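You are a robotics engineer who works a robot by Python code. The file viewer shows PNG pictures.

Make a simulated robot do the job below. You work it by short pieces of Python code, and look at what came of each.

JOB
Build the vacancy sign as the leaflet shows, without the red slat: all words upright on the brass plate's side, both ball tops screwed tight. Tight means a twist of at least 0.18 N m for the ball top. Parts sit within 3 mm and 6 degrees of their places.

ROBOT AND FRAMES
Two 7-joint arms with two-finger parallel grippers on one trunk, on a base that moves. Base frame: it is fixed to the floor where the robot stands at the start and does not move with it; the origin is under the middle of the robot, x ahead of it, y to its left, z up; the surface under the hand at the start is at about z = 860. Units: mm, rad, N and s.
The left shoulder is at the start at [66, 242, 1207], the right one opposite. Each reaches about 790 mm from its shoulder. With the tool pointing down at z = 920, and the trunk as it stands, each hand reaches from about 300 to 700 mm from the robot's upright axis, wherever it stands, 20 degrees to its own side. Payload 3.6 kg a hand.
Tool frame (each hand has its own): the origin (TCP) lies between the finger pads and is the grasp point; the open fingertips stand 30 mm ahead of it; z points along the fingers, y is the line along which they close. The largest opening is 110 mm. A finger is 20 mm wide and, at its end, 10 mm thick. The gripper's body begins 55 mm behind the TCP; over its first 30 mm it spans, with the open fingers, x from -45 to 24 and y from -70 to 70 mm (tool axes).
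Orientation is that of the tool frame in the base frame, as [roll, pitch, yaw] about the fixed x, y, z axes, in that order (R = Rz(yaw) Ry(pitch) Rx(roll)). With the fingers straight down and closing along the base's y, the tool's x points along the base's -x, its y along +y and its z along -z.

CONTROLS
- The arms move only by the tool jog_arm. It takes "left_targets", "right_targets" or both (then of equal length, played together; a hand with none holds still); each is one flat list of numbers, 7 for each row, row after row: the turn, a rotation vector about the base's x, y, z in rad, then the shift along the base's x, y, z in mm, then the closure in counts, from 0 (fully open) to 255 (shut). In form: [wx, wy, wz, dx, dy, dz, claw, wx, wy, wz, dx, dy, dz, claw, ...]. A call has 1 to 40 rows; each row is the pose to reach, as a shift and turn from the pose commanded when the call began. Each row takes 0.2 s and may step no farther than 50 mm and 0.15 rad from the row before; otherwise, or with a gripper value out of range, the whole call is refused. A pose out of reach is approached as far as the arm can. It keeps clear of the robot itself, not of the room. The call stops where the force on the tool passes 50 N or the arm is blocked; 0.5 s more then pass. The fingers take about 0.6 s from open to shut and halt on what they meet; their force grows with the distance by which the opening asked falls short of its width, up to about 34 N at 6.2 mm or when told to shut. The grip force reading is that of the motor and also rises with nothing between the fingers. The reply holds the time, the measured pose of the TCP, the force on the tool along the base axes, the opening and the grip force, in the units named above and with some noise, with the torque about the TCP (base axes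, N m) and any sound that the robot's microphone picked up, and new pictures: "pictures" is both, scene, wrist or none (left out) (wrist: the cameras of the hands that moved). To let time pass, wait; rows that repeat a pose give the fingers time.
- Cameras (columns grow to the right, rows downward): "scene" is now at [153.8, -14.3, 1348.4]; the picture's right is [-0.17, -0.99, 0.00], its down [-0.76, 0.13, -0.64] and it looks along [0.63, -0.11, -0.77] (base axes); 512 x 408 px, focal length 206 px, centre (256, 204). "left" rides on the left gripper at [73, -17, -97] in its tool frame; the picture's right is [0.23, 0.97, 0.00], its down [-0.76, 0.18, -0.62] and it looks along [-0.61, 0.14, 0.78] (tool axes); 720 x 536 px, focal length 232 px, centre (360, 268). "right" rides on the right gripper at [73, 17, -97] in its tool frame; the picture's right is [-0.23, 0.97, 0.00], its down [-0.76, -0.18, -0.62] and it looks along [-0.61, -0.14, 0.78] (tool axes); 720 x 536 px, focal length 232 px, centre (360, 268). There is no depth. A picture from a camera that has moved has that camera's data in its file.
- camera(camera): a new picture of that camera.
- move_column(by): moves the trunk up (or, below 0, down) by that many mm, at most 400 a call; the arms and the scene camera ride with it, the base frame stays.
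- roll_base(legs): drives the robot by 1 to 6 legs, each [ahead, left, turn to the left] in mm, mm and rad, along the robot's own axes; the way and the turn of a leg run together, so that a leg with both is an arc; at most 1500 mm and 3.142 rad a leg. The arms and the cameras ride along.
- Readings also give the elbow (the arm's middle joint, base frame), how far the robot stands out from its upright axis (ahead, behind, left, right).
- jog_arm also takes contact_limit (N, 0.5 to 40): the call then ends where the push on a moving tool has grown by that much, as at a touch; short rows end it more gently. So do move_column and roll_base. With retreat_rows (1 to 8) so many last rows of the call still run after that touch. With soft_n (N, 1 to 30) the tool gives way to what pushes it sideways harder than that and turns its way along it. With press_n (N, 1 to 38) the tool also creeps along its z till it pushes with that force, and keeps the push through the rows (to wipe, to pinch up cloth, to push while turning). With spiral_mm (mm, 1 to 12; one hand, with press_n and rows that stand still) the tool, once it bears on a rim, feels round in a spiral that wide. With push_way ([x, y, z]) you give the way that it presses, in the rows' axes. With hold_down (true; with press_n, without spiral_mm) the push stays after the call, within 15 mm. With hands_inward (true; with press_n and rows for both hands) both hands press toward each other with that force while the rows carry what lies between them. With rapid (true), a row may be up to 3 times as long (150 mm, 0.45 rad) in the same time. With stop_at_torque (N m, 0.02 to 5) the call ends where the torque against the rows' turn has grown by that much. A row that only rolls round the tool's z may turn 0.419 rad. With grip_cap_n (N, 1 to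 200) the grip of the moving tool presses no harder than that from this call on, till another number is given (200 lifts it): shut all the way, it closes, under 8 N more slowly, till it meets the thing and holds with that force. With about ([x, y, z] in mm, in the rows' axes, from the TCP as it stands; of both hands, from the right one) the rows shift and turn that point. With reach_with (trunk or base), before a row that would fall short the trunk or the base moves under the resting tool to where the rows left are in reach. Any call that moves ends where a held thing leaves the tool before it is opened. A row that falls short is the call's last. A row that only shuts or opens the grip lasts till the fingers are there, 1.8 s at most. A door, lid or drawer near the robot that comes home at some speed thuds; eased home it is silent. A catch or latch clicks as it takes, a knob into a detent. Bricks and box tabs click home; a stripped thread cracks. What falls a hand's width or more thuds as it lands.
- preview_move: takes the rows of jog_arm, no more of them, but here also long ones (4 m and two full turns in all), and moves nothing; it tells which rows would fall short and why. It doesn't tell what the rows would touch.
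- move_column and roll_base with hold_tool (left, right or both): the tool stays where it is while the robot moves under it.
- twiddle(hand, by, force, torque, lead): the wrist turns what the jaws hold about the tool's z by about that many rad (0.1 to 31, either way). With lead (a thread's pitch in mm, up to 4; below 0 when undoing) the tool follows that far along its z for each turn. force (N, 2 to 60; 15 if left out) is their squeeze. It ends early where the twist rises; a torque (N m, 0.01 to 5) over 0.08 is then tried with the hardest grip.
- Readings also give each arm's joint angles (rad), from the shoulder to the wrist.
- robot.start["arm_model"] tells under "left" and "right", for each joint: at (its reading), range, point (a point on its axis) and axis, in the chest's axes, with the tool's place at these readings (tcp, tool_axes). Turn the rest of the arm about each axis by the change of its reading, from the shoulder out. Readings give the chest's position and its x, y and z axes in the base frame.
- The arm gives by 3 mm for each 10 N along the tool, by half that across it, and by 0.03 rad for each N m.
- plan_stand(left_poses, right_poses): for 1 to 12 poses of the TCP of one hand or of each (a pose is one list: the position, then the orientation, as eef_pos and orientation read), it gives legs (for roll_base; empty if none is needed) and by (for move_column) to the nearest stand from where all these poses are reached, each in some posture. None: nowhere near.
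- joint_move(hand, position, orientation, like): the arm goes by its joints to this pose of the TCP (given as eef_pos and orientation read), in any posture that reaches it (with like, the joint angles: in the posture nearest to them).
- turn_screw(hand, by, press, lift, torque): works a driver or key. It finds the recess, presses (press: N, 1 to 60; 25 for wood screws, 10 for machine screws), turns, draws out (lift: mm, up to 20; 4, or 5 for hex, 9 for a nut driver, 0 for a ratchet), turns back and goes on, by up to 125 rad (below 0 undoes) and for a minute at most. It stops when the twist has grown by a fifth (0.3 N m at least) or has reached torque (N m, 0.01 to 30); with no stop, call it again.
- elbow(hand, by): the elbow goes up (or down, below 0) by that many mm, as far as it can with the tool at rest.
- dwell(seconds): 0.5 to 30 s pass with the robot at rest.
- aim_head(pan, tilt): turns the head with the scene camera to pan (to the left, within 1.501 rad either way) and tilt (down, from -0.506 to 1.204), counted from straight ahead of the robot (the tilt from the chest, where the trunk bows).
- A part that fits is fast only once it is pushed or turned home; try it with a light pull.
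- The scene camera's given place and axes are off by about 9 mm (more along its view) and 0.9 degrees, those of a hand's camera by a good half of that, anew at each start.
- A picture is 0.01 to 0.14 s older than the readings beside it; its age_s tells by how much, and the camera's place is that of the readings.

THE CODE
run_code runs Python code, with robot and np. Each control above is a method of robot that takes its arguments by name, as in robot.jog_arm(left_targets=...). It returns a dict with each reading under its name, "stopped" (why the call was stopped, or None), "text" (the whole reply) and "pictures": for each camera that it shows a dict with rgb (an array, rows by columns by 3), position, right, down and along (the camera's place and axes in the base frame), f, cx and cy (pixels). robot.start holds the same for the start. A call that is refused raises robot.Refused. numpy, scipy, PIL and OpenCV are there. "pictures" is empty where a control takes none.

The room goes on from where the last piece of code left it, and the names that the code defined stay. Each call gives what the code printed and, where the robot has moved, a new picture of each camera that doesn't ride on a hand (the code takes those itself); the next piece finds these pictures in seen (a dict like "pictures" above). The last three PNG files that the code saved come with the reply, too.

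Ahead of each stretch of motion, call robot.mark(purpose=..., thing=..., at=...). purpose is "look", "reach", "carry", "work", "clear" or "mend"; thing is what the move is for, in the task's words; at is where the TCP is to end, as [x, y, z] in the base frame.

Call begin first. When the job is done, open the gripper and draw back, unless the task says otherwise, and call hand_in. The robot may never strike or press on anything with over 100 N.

Request:
begin()

```text
The code runs in /workdir/runs/start0.
time: 0.0
left_eef_pos: [498.0, 133.5, 1244.9]
left_orientation: [-3.14, 0.0, 3.141]
left_wrist_force: [0.0, 0.3, -0.4]
left_moment: [-0.01, 0.03, -0.04]
left_opening: 110.3
left_grasp_force: 0.1
left_joint angles: [2.302, 0.428, -1.758, 1.372, 2.855, -2.18, 1.705]
left_elbow: [312.7, 345.9, 1372.4]
right_eef_pos: [342.6, -227.7, 1245.6]
right_orientation: [3.141, -0.003, -3.141]
right_wrist_force: [0.1, -0.8, -0.7]
right_moment: [0.0, 0.02, -0.02]
right_opening: 109.9
right_grasp_force: 0.1
right_joint angles: [2.306, 0.934, -1.464, 2.061, -1.878, 2.431, -2.82]
right_elbow: [236.5, -474.8, 1326.2]
trunk travel left (down, up): [-322.0, 441.0]
robot x, y, heading: [3.9, 1.0, -0.004]
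stands out: [554.0, 270.0, 417.0, 540.0]
chest position: [46.4, 0.6, 1209.4]
chest axes: [[0.9917, 0.0, -0.1287], [0.0, 1.0, 0.0001], [0.1287, -0.0001, 0.9917]]
head pan, tilt: [-0.168, 0.88]
at 0 s; pictures: scene
```

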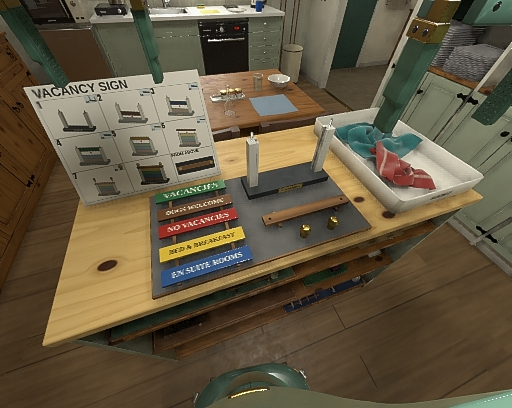

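```python
from PIL import Image
import cv2, json
print(robot.start.keys())
print(robot.start['arm_model'])
P={}
for c in ['scene','left','right']:
    r=robot.camera(camera=c)
    p=r['pictures'][c]; P[c]=p
    print(c,{k:v for k,v in p.items() if k!='rgb'})
    im=Image.fromarray(p['rgb'])
    im.resize((im.width*2,im.height*2),Image.LANCZOS).save(f'{c}0.png')
```

```text
dict_keys(['stopped', 'text', 'time', 'left_eef_pos', 'left_orientation', 'left_wrist_force', 'left_moment', 'left_opening', 'left_grasp_force', 'left_joint angles', 'left_elbow', 'right_eef_pos', 'right_orientation', 'right_wrist_force', 'right_moment', 'right_opening', 'right_grasp_force', 'right_joint angles', 'right_elbow', 'trunk travel left (down, up)', 'robot x, y, heading', 'stands out', 'chest position', 'chest axes', 'head pan, tilt', 'pictures', 'arm_model'])
{'left': {'at': [2.30191, 0.4283, -1.75702, 1.37218, 2.85571, -2.17922, 1.70466], 'range': [[-1.15192, 2.96706], [-0.40143, 2.56563], [-2.56563, 2.56563], [0.03491, 2.51327], [-2.86234, 2.86234], [-2.86234, 2.86234], [-3.00197, 3.00197]], 'point': [[19.4, 173.8, 0.2], [19.4, 241.8, 0.2], [82.7, 280.7, 57.1], [243.0, 345.3, 193.7], [310.8, 289.1, 233.6], [419.0, 133.5, 283.0], [426.1, 133.5, 228.4]], 'axis': [[0.0, -1.0, 0.0001], [-0.6681, 0.0001, 0.7441], [-0.6769, -0.4153, -0.6077], [0.5993, 0.1684, -0.7826], [-0.5525, 0.7945, -0.2522], [-0.9157, 0.1149, 0.385], [-0.1293, 0.0002, 0.9916]], 'slides': [False, False, False, False, False, False, False], 'tcp': [443.6, 133.5, 94.6], 'tool_axes': [[-0.9916, -0.0008, -0.1293], [-0.0008, 1.0, -0.0003], [0.1293, -0.0002, -0.9916]]}, 'right': {'at': [2.30506, 0.93305, -1.46433, 2.06158, -1.87867, 2.43177, -2.8208], 'range': [[-1.15192, 2.96706], [-0.40143, 2.56563], [-2.56563, 2.56563], [0.03491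, 2.51327], [-2.86234, 2.86234], [-2.86234, 2.86234], [-3.00197, 3.00197]], 'point': [[19.4, -173.6, 0.2], [19.4, -241.6, 0.2], [60.7, -316.8, 37.6], [172.4, -475.0, 142.7], [214.1, -404.5, 194.0], [263.4, -228.1, 263.3], [270.5, -228.1, 208.8]], 'axis': [[0.0, -1.0, 0.0001], [0.6704, -0.0001, -0.742], [0.4418, -0.8034, 0.3992], [-0.73, -0.0633, 0.6805], [0.2517, 0.9008, 0.3538], [-0.2069, 0.8217, -0.5311], [0.1283, 0.0, -0.9917]], 'slides': [False, False, False, False, False, False, False], 'tcp': [287.8, -228.1, 74.9], 'tool_axes': [[-0.9917, -0.0004, -0.1283], [-0.0004, 1.0, 0.0], [0.1283, 0.0, -0.9917]]}}
scene {'position': array([ 153.8,  -14.3, 1348.4]), 'right': array([-0.167, -0.986,  0.   ]), 'down': array([-0.7603,  0.1288, -0.6367]), 'along': array([ 0.6278, -0.1064, -0.7711]), 'f': 205.5, 'cx': 256.0, 'cy': 204.0, 'age_s': 0.08}
left {'position': array([ 425.7,  117.1, 1341.8]), 'right': array([-0.2268,  0.974 ,  0.0011]), 'down': array([0.762 , 0.1767, 0.623 ]), 'along': array([ 0.6066,  0.1421, -0.7822]), 'f': 231.8, 'cx': 360.0, 'cy': 268.0, 'age_s': 0.104}
right {'position': array([ 270. , -210.8, 1342.9]), 'right': array([ 2.265e-01,  9.740e-01, -2.000e-04]), 'down': array([ 0.7621, -0.1771,  0.6228]), 'along': array([ 0.6066, -0.1412, -0.7824]), 'f': 231.8, 'cx': 360.0, 'cy': 268.0, 'age_s': 0.09}
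at 0 s; pictures: scene0.png, left0.png, right0.png
```

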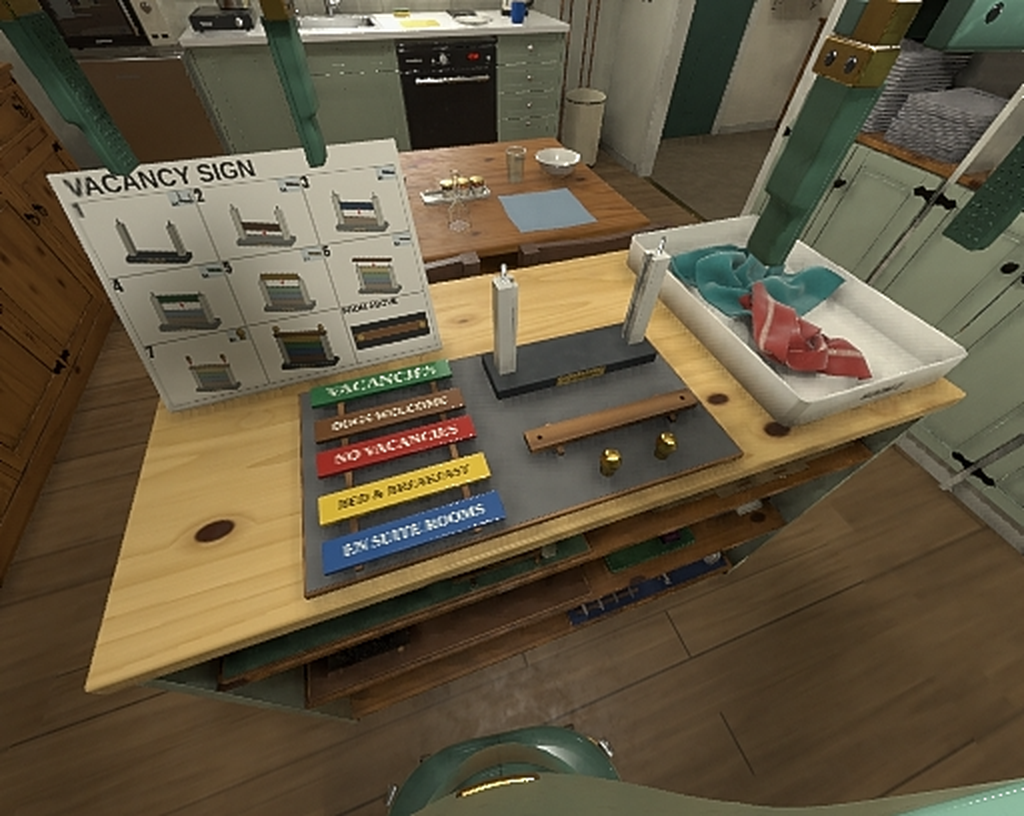

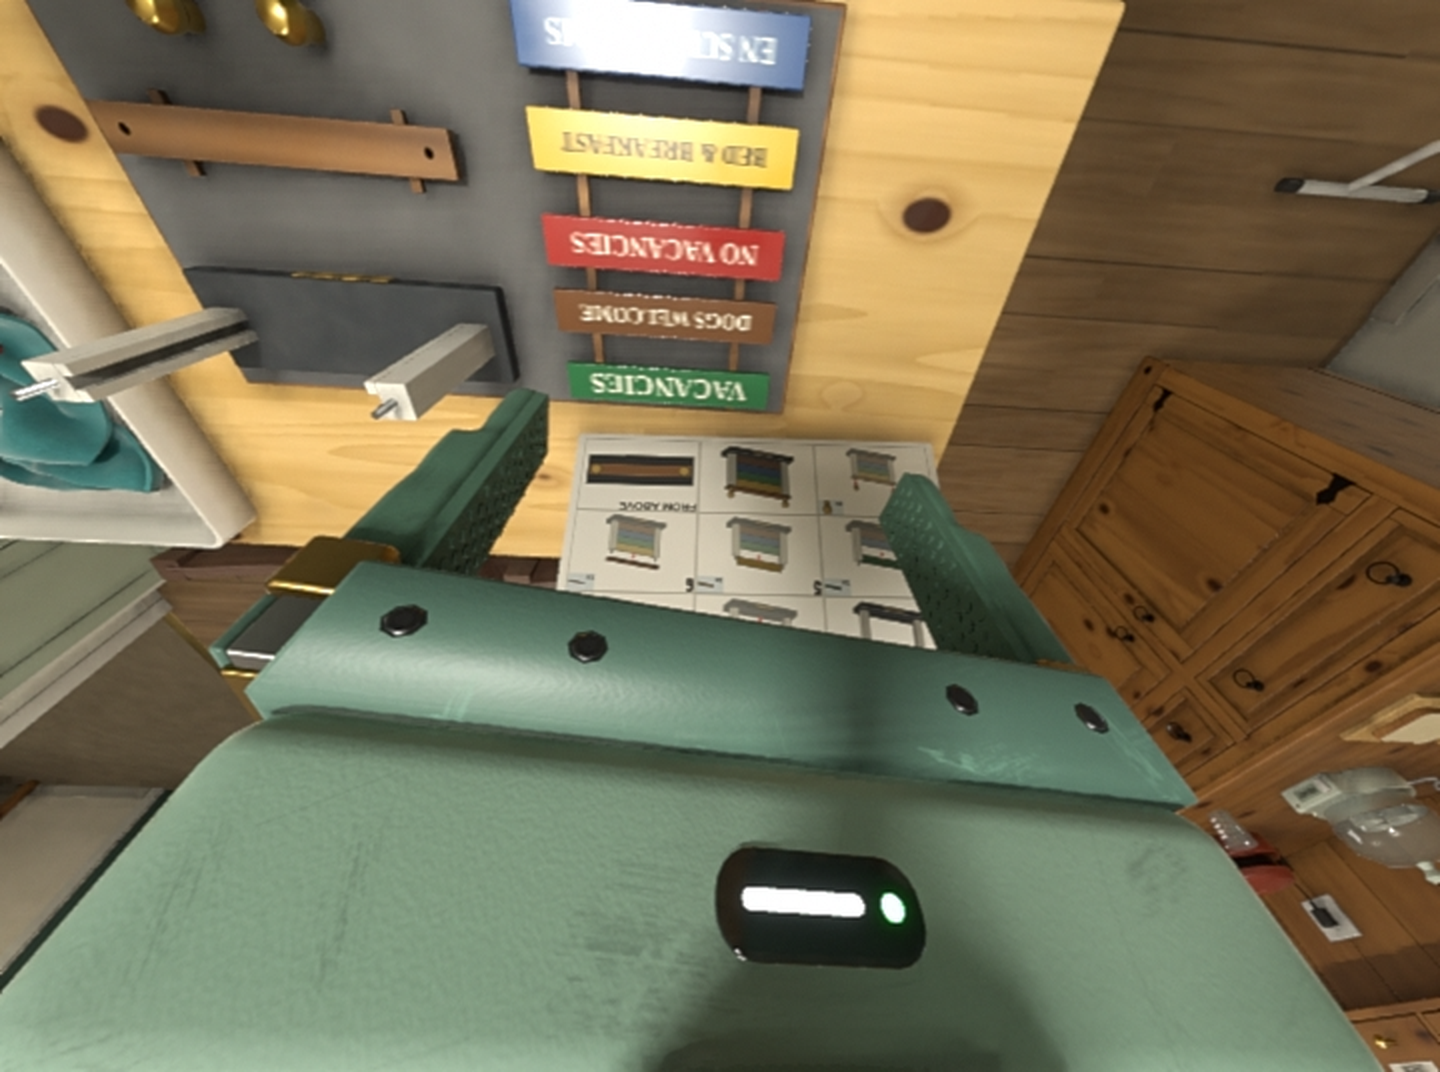

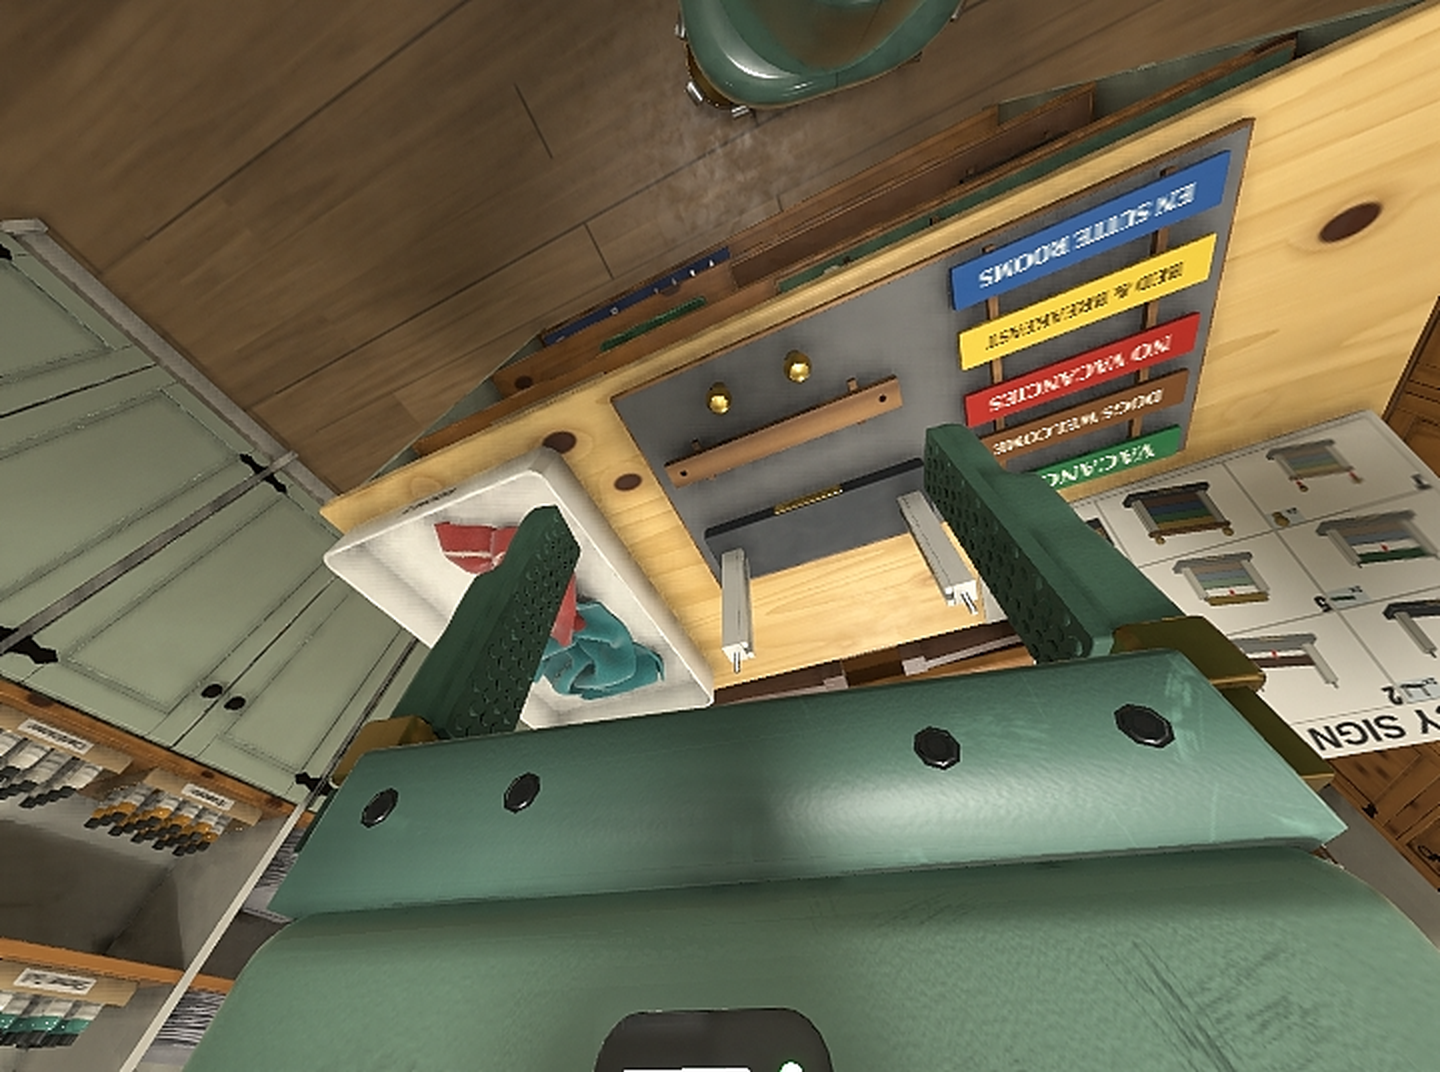

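```python
def snap(c,n=4):
    ims=[]
    for i in range(n):
        p=robot.camera(camera=c)['pictures'][c]; ims.append(p['rgb'].astype(float))
    p=dict(p); p['rgb']=np.clip(np.mean(ims,0)+.5,0,255).astype(np.uint8); return p
def crop(p,box,s,name,rot=False):
    im=Image.fromarray(p['rgb']).crop(box); im=im.resize((int(im.width*s),int(im.height*s)),Image.BICUBIC)
    if rot: im=im.rotate(180)
    im.save(name)
S0=snap('scene',6);L0=snap('left',6);R0=snap('right',6)
crop(S0,(20,65,230,210),7,'a.png')
crop(L0,(270,210,480,330),7,'b.png',True)
crop(R0,(530,190,720,390),6,'c.png',True)
```

```text
at 0 s; pictures: a.png, b.png, c.png
```

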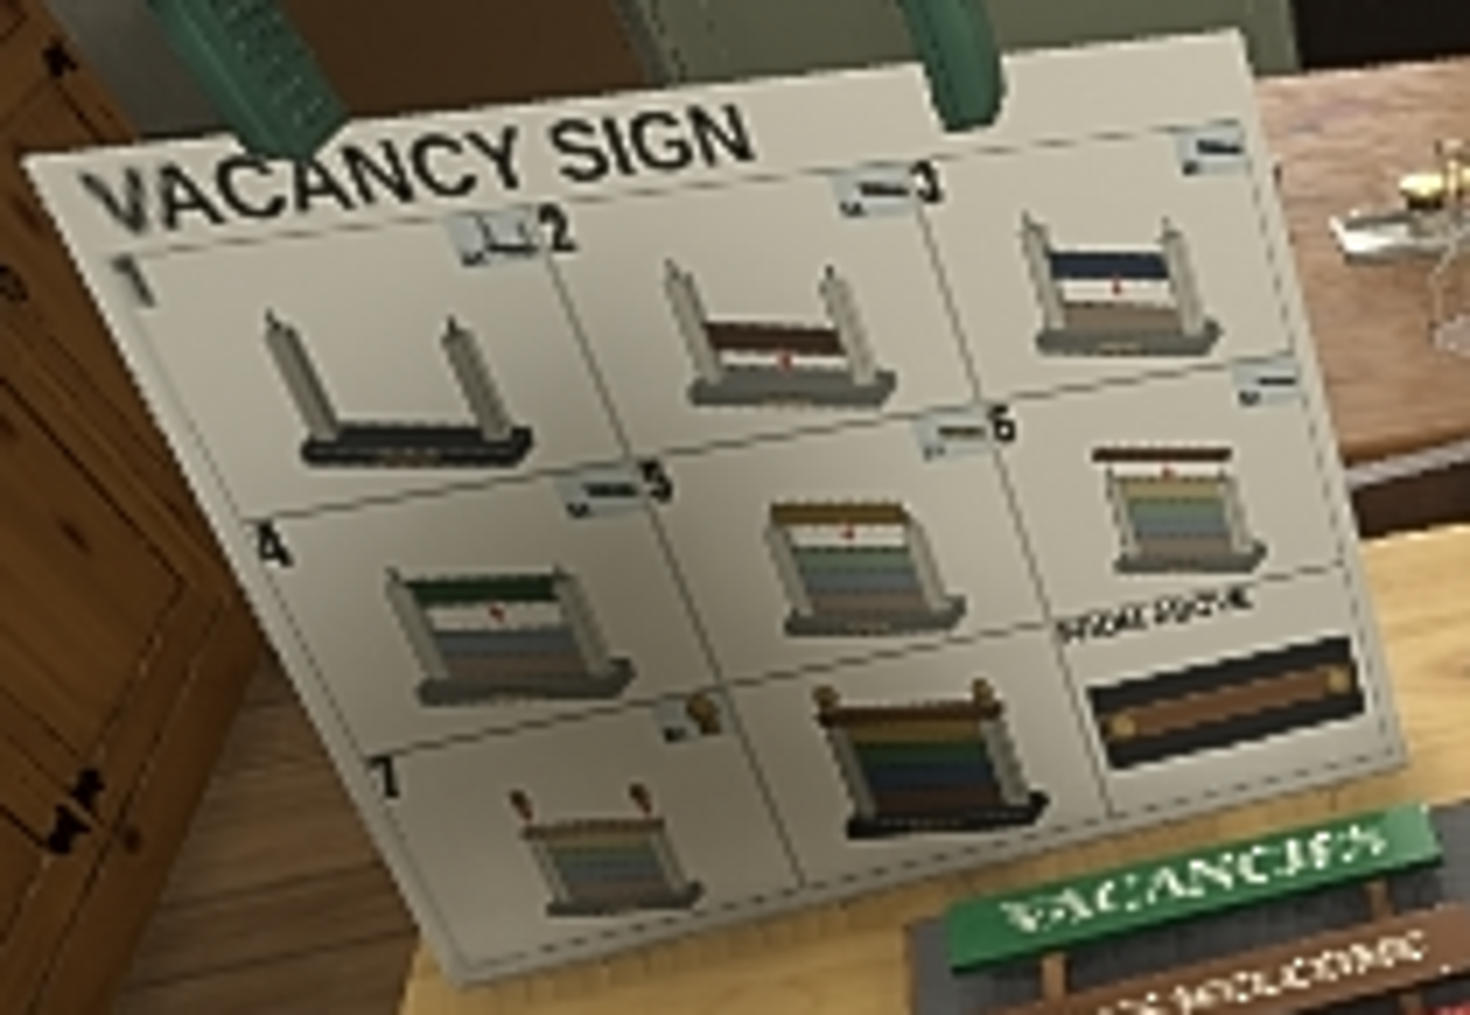

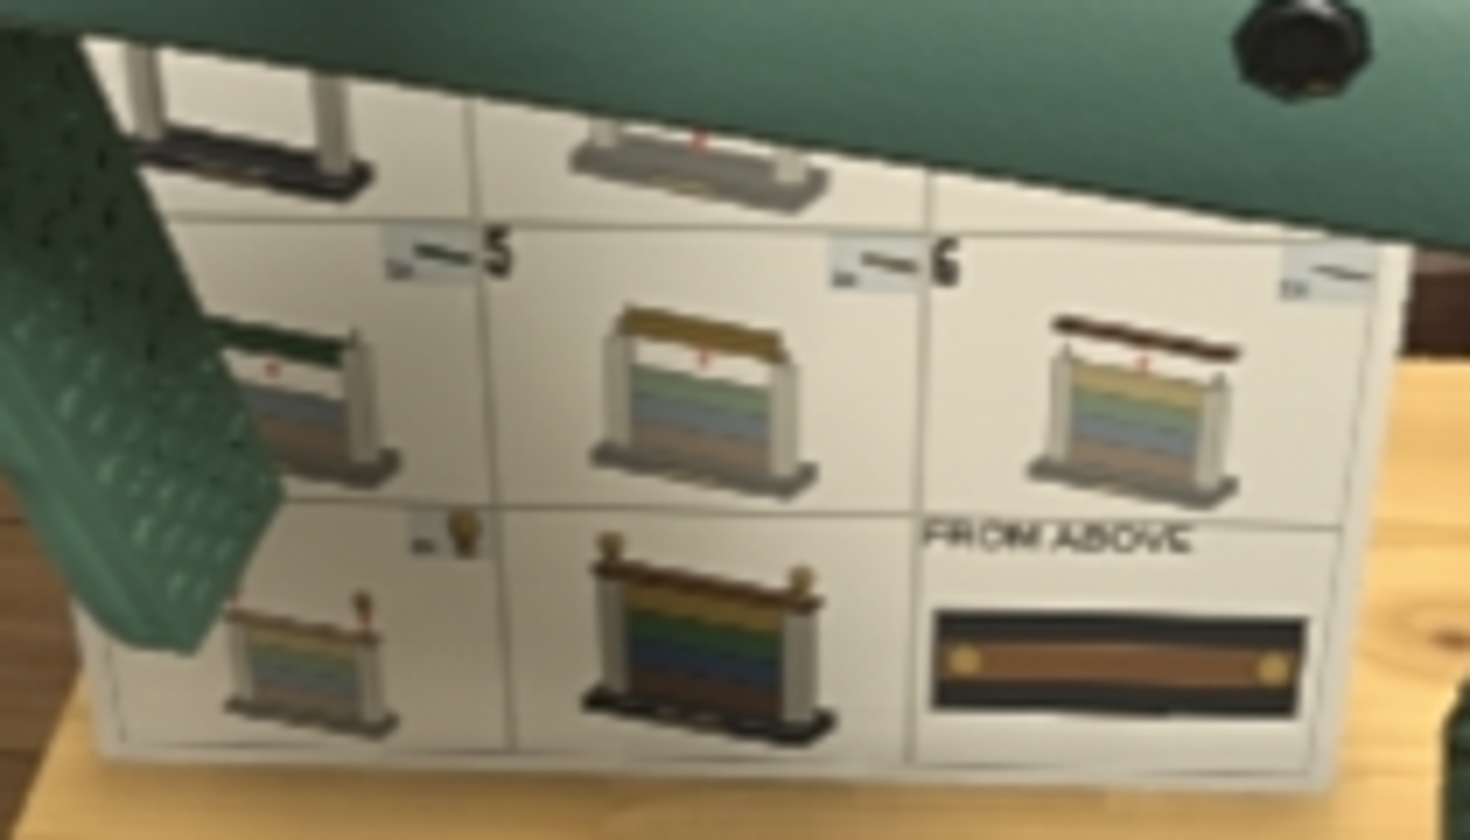

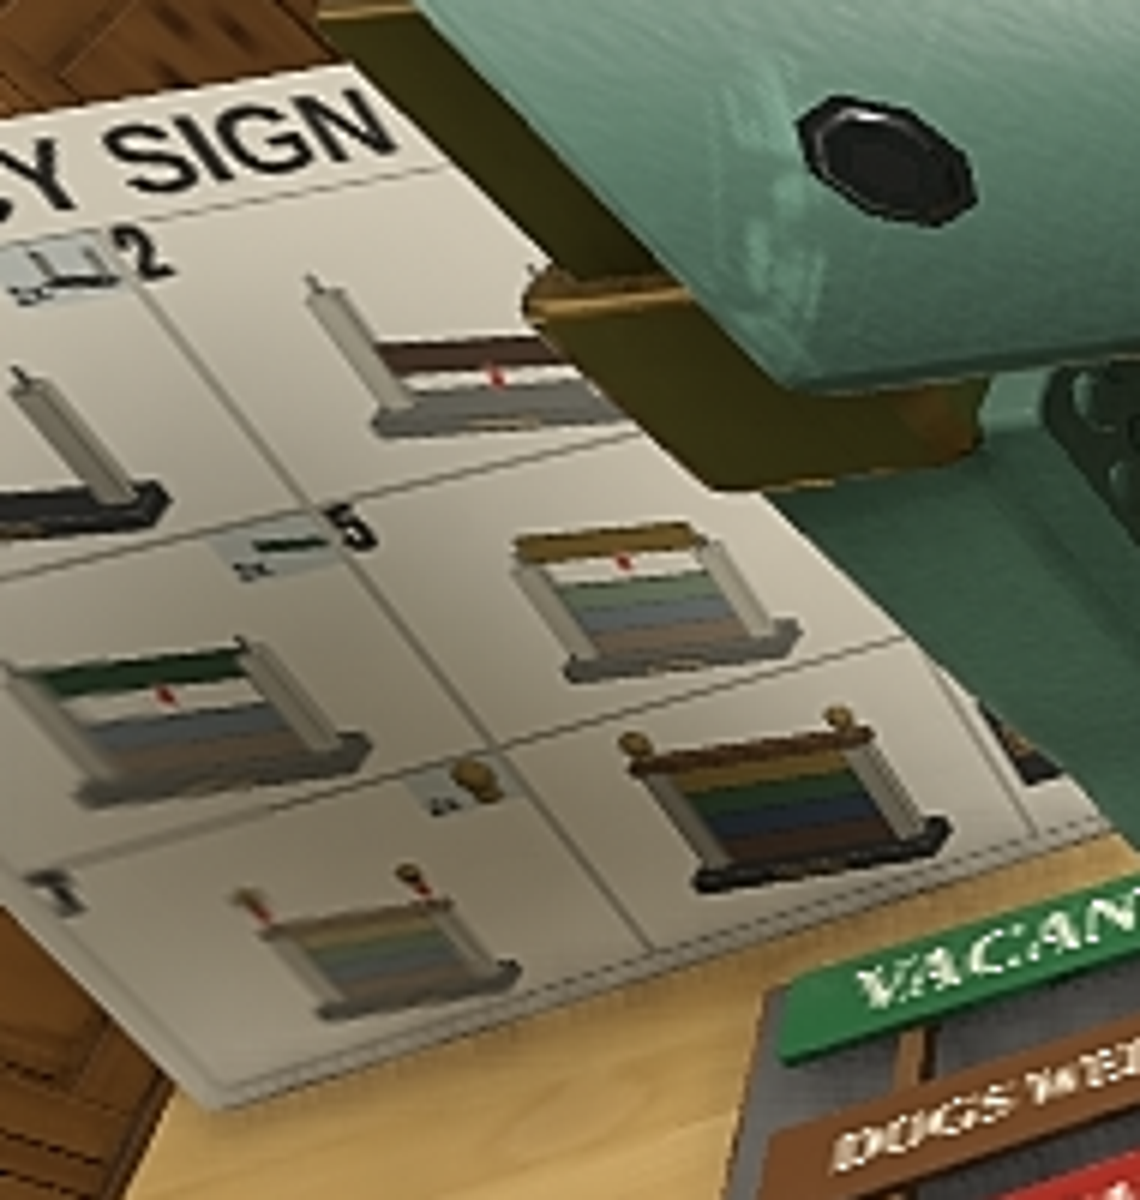

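```python
from PIL import ImageDraw
def cropg(p,box,s,name,step=10,pts=None,lines=None,mode=Image.BICUBIC):
    im=Image.fromarray(p['rgb']).crop(box); im=im.resize((int(im.width*s),int(im.height*s)),mode)
    d=ImageDraw.Draw(im)
    x0,y0,x1,y1=box
    for x in range((x0//step+1)*step,x1,step):
        d.line([((x-x0)*s,0),((x-x0)*s,8)],fill=(255,0,255)); d.text(((x-x0)*s+2,8),str(x),fill=(255,0,255))
    for y in range((y0//step+1)*step,y1,step):
        d.line([(0,(y-y0)*s),(8,(y-y0)*s)],fill=(255,0,255)); d.text((10,(y-y0)*s-5),str(y),fill=(255,0,255))
    if pts is not None:
        for q in pts:
            u,v=proj(p,q); X=(u-x0)*s;Y=(v-y0)*s
            d.ellipse([X-3,Y-3,X+3,Y+3],outline=(0,255,255))
    if lines is not None:
        for a,b in lines:
            u,v=proj(p,a);u2,v2=proj(p,b)
            d.line([((u-x0)*s,(v-y0)*s),((u2-x0)*s,(v2-y0)*s)],fill=(0,255,255))
    im.save(name)
def proj(p,q):
    d=np.array(q,float)-p['position']; z=d@p['along']
    return np.array([p['cx']+p['f']*(d@p['right'])/z, p['cy']+p['f']*(d@p['down'])/z])
def ray(p,u,v):
    d=p['along']+p['right']*(u-p['cx'])/p['f']+p['down']*(v-p['cy'])/p['f']; return d/np.linalg.norm(d)
def onz(p,u,v,z):
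    d=ray(p,u,v); return p['position']+d*(z-p['position'][2])/d[2]
def tri(obs):
    A=np.zeros((3,3));b=np.zeros(3)
    for p,u,v in obs:
        d=ray(p,u,v);M=np.eye(3)-np.outer(d,d);A+=M;b+=M@p['position']
    x=np.linalg.solve(A,b); return x,[np.round(proj(p,x)-[u,v],1) for p,u,v in obs]
np.set_printoptions(precision=3,suppress=True)
cropg(S0,(140,170,270,305),9,'a.png')
cropg(L0,(245,0,430,215),6,'b.png')
cropg(R0,(465,50,635,250),6,'c.png')
```

```text
at 0 s; pictures: a.png, b.png, c.png
```

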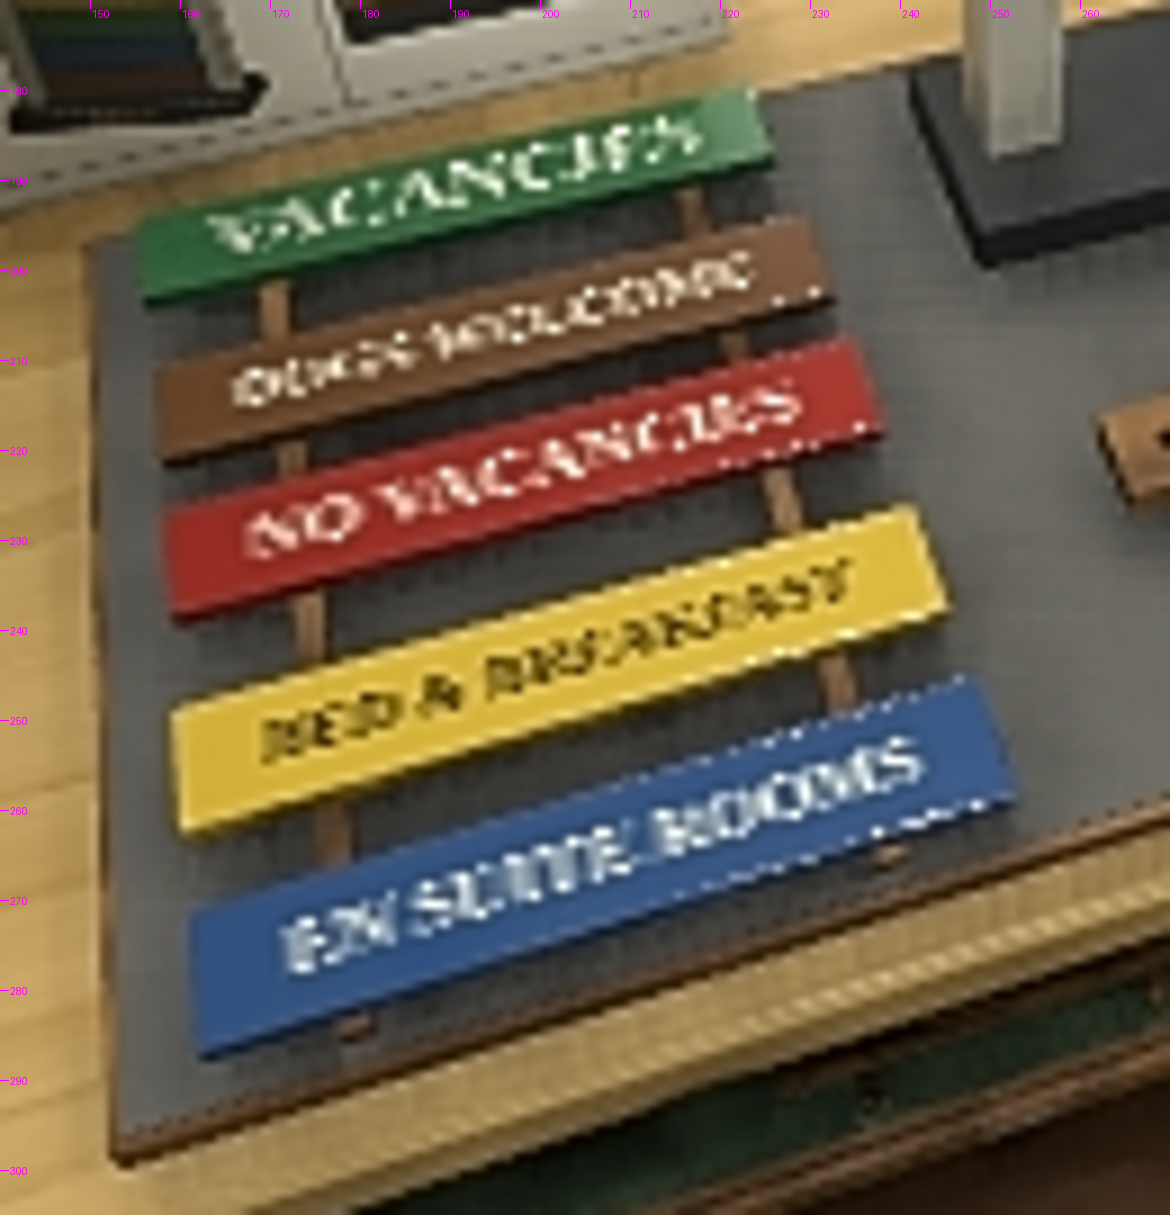

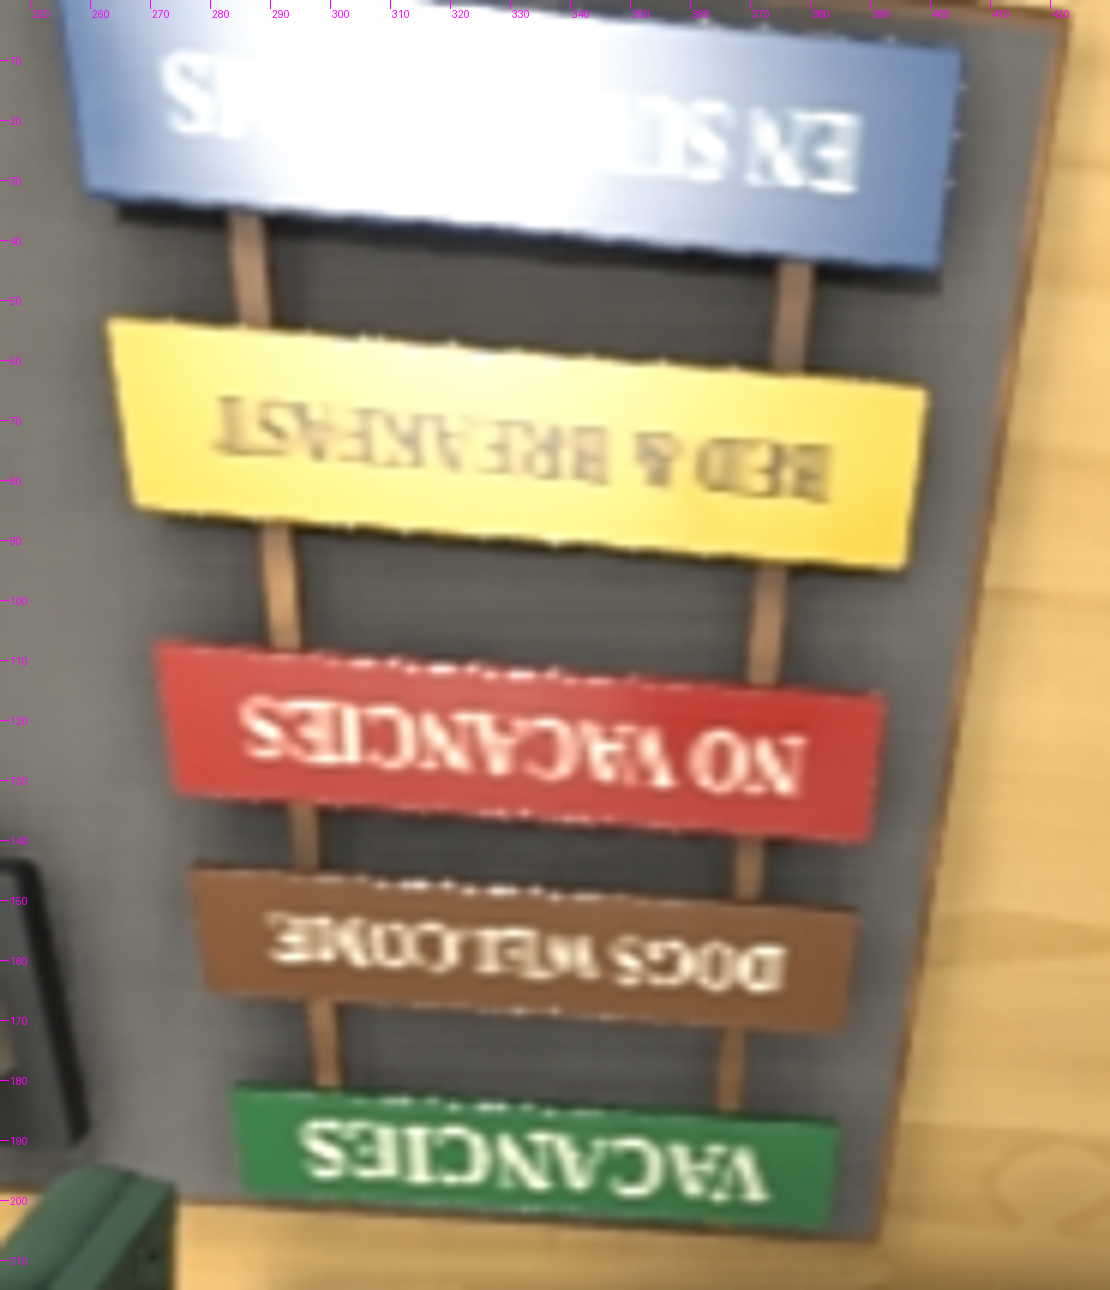

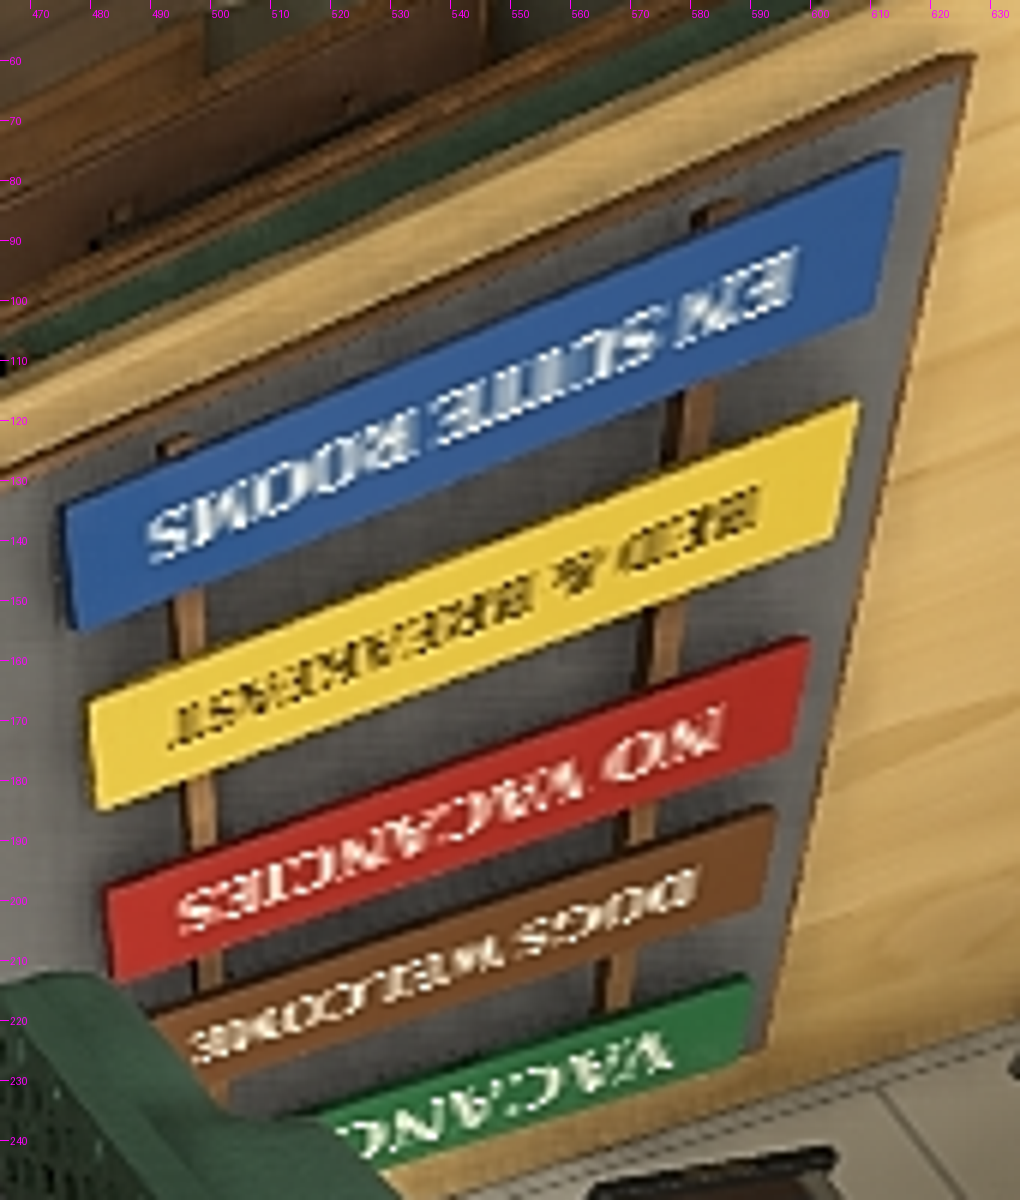

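```python
cropg(S0,(230,110,380,250),9,'a.png')
cropg(L0,(0,0,270,220),5.5,'b.png')
cropg(R0,(295,165,505,345),7,'c.png')
```

```text
at 0 s; pictures: a.png, b.png, c.png
```

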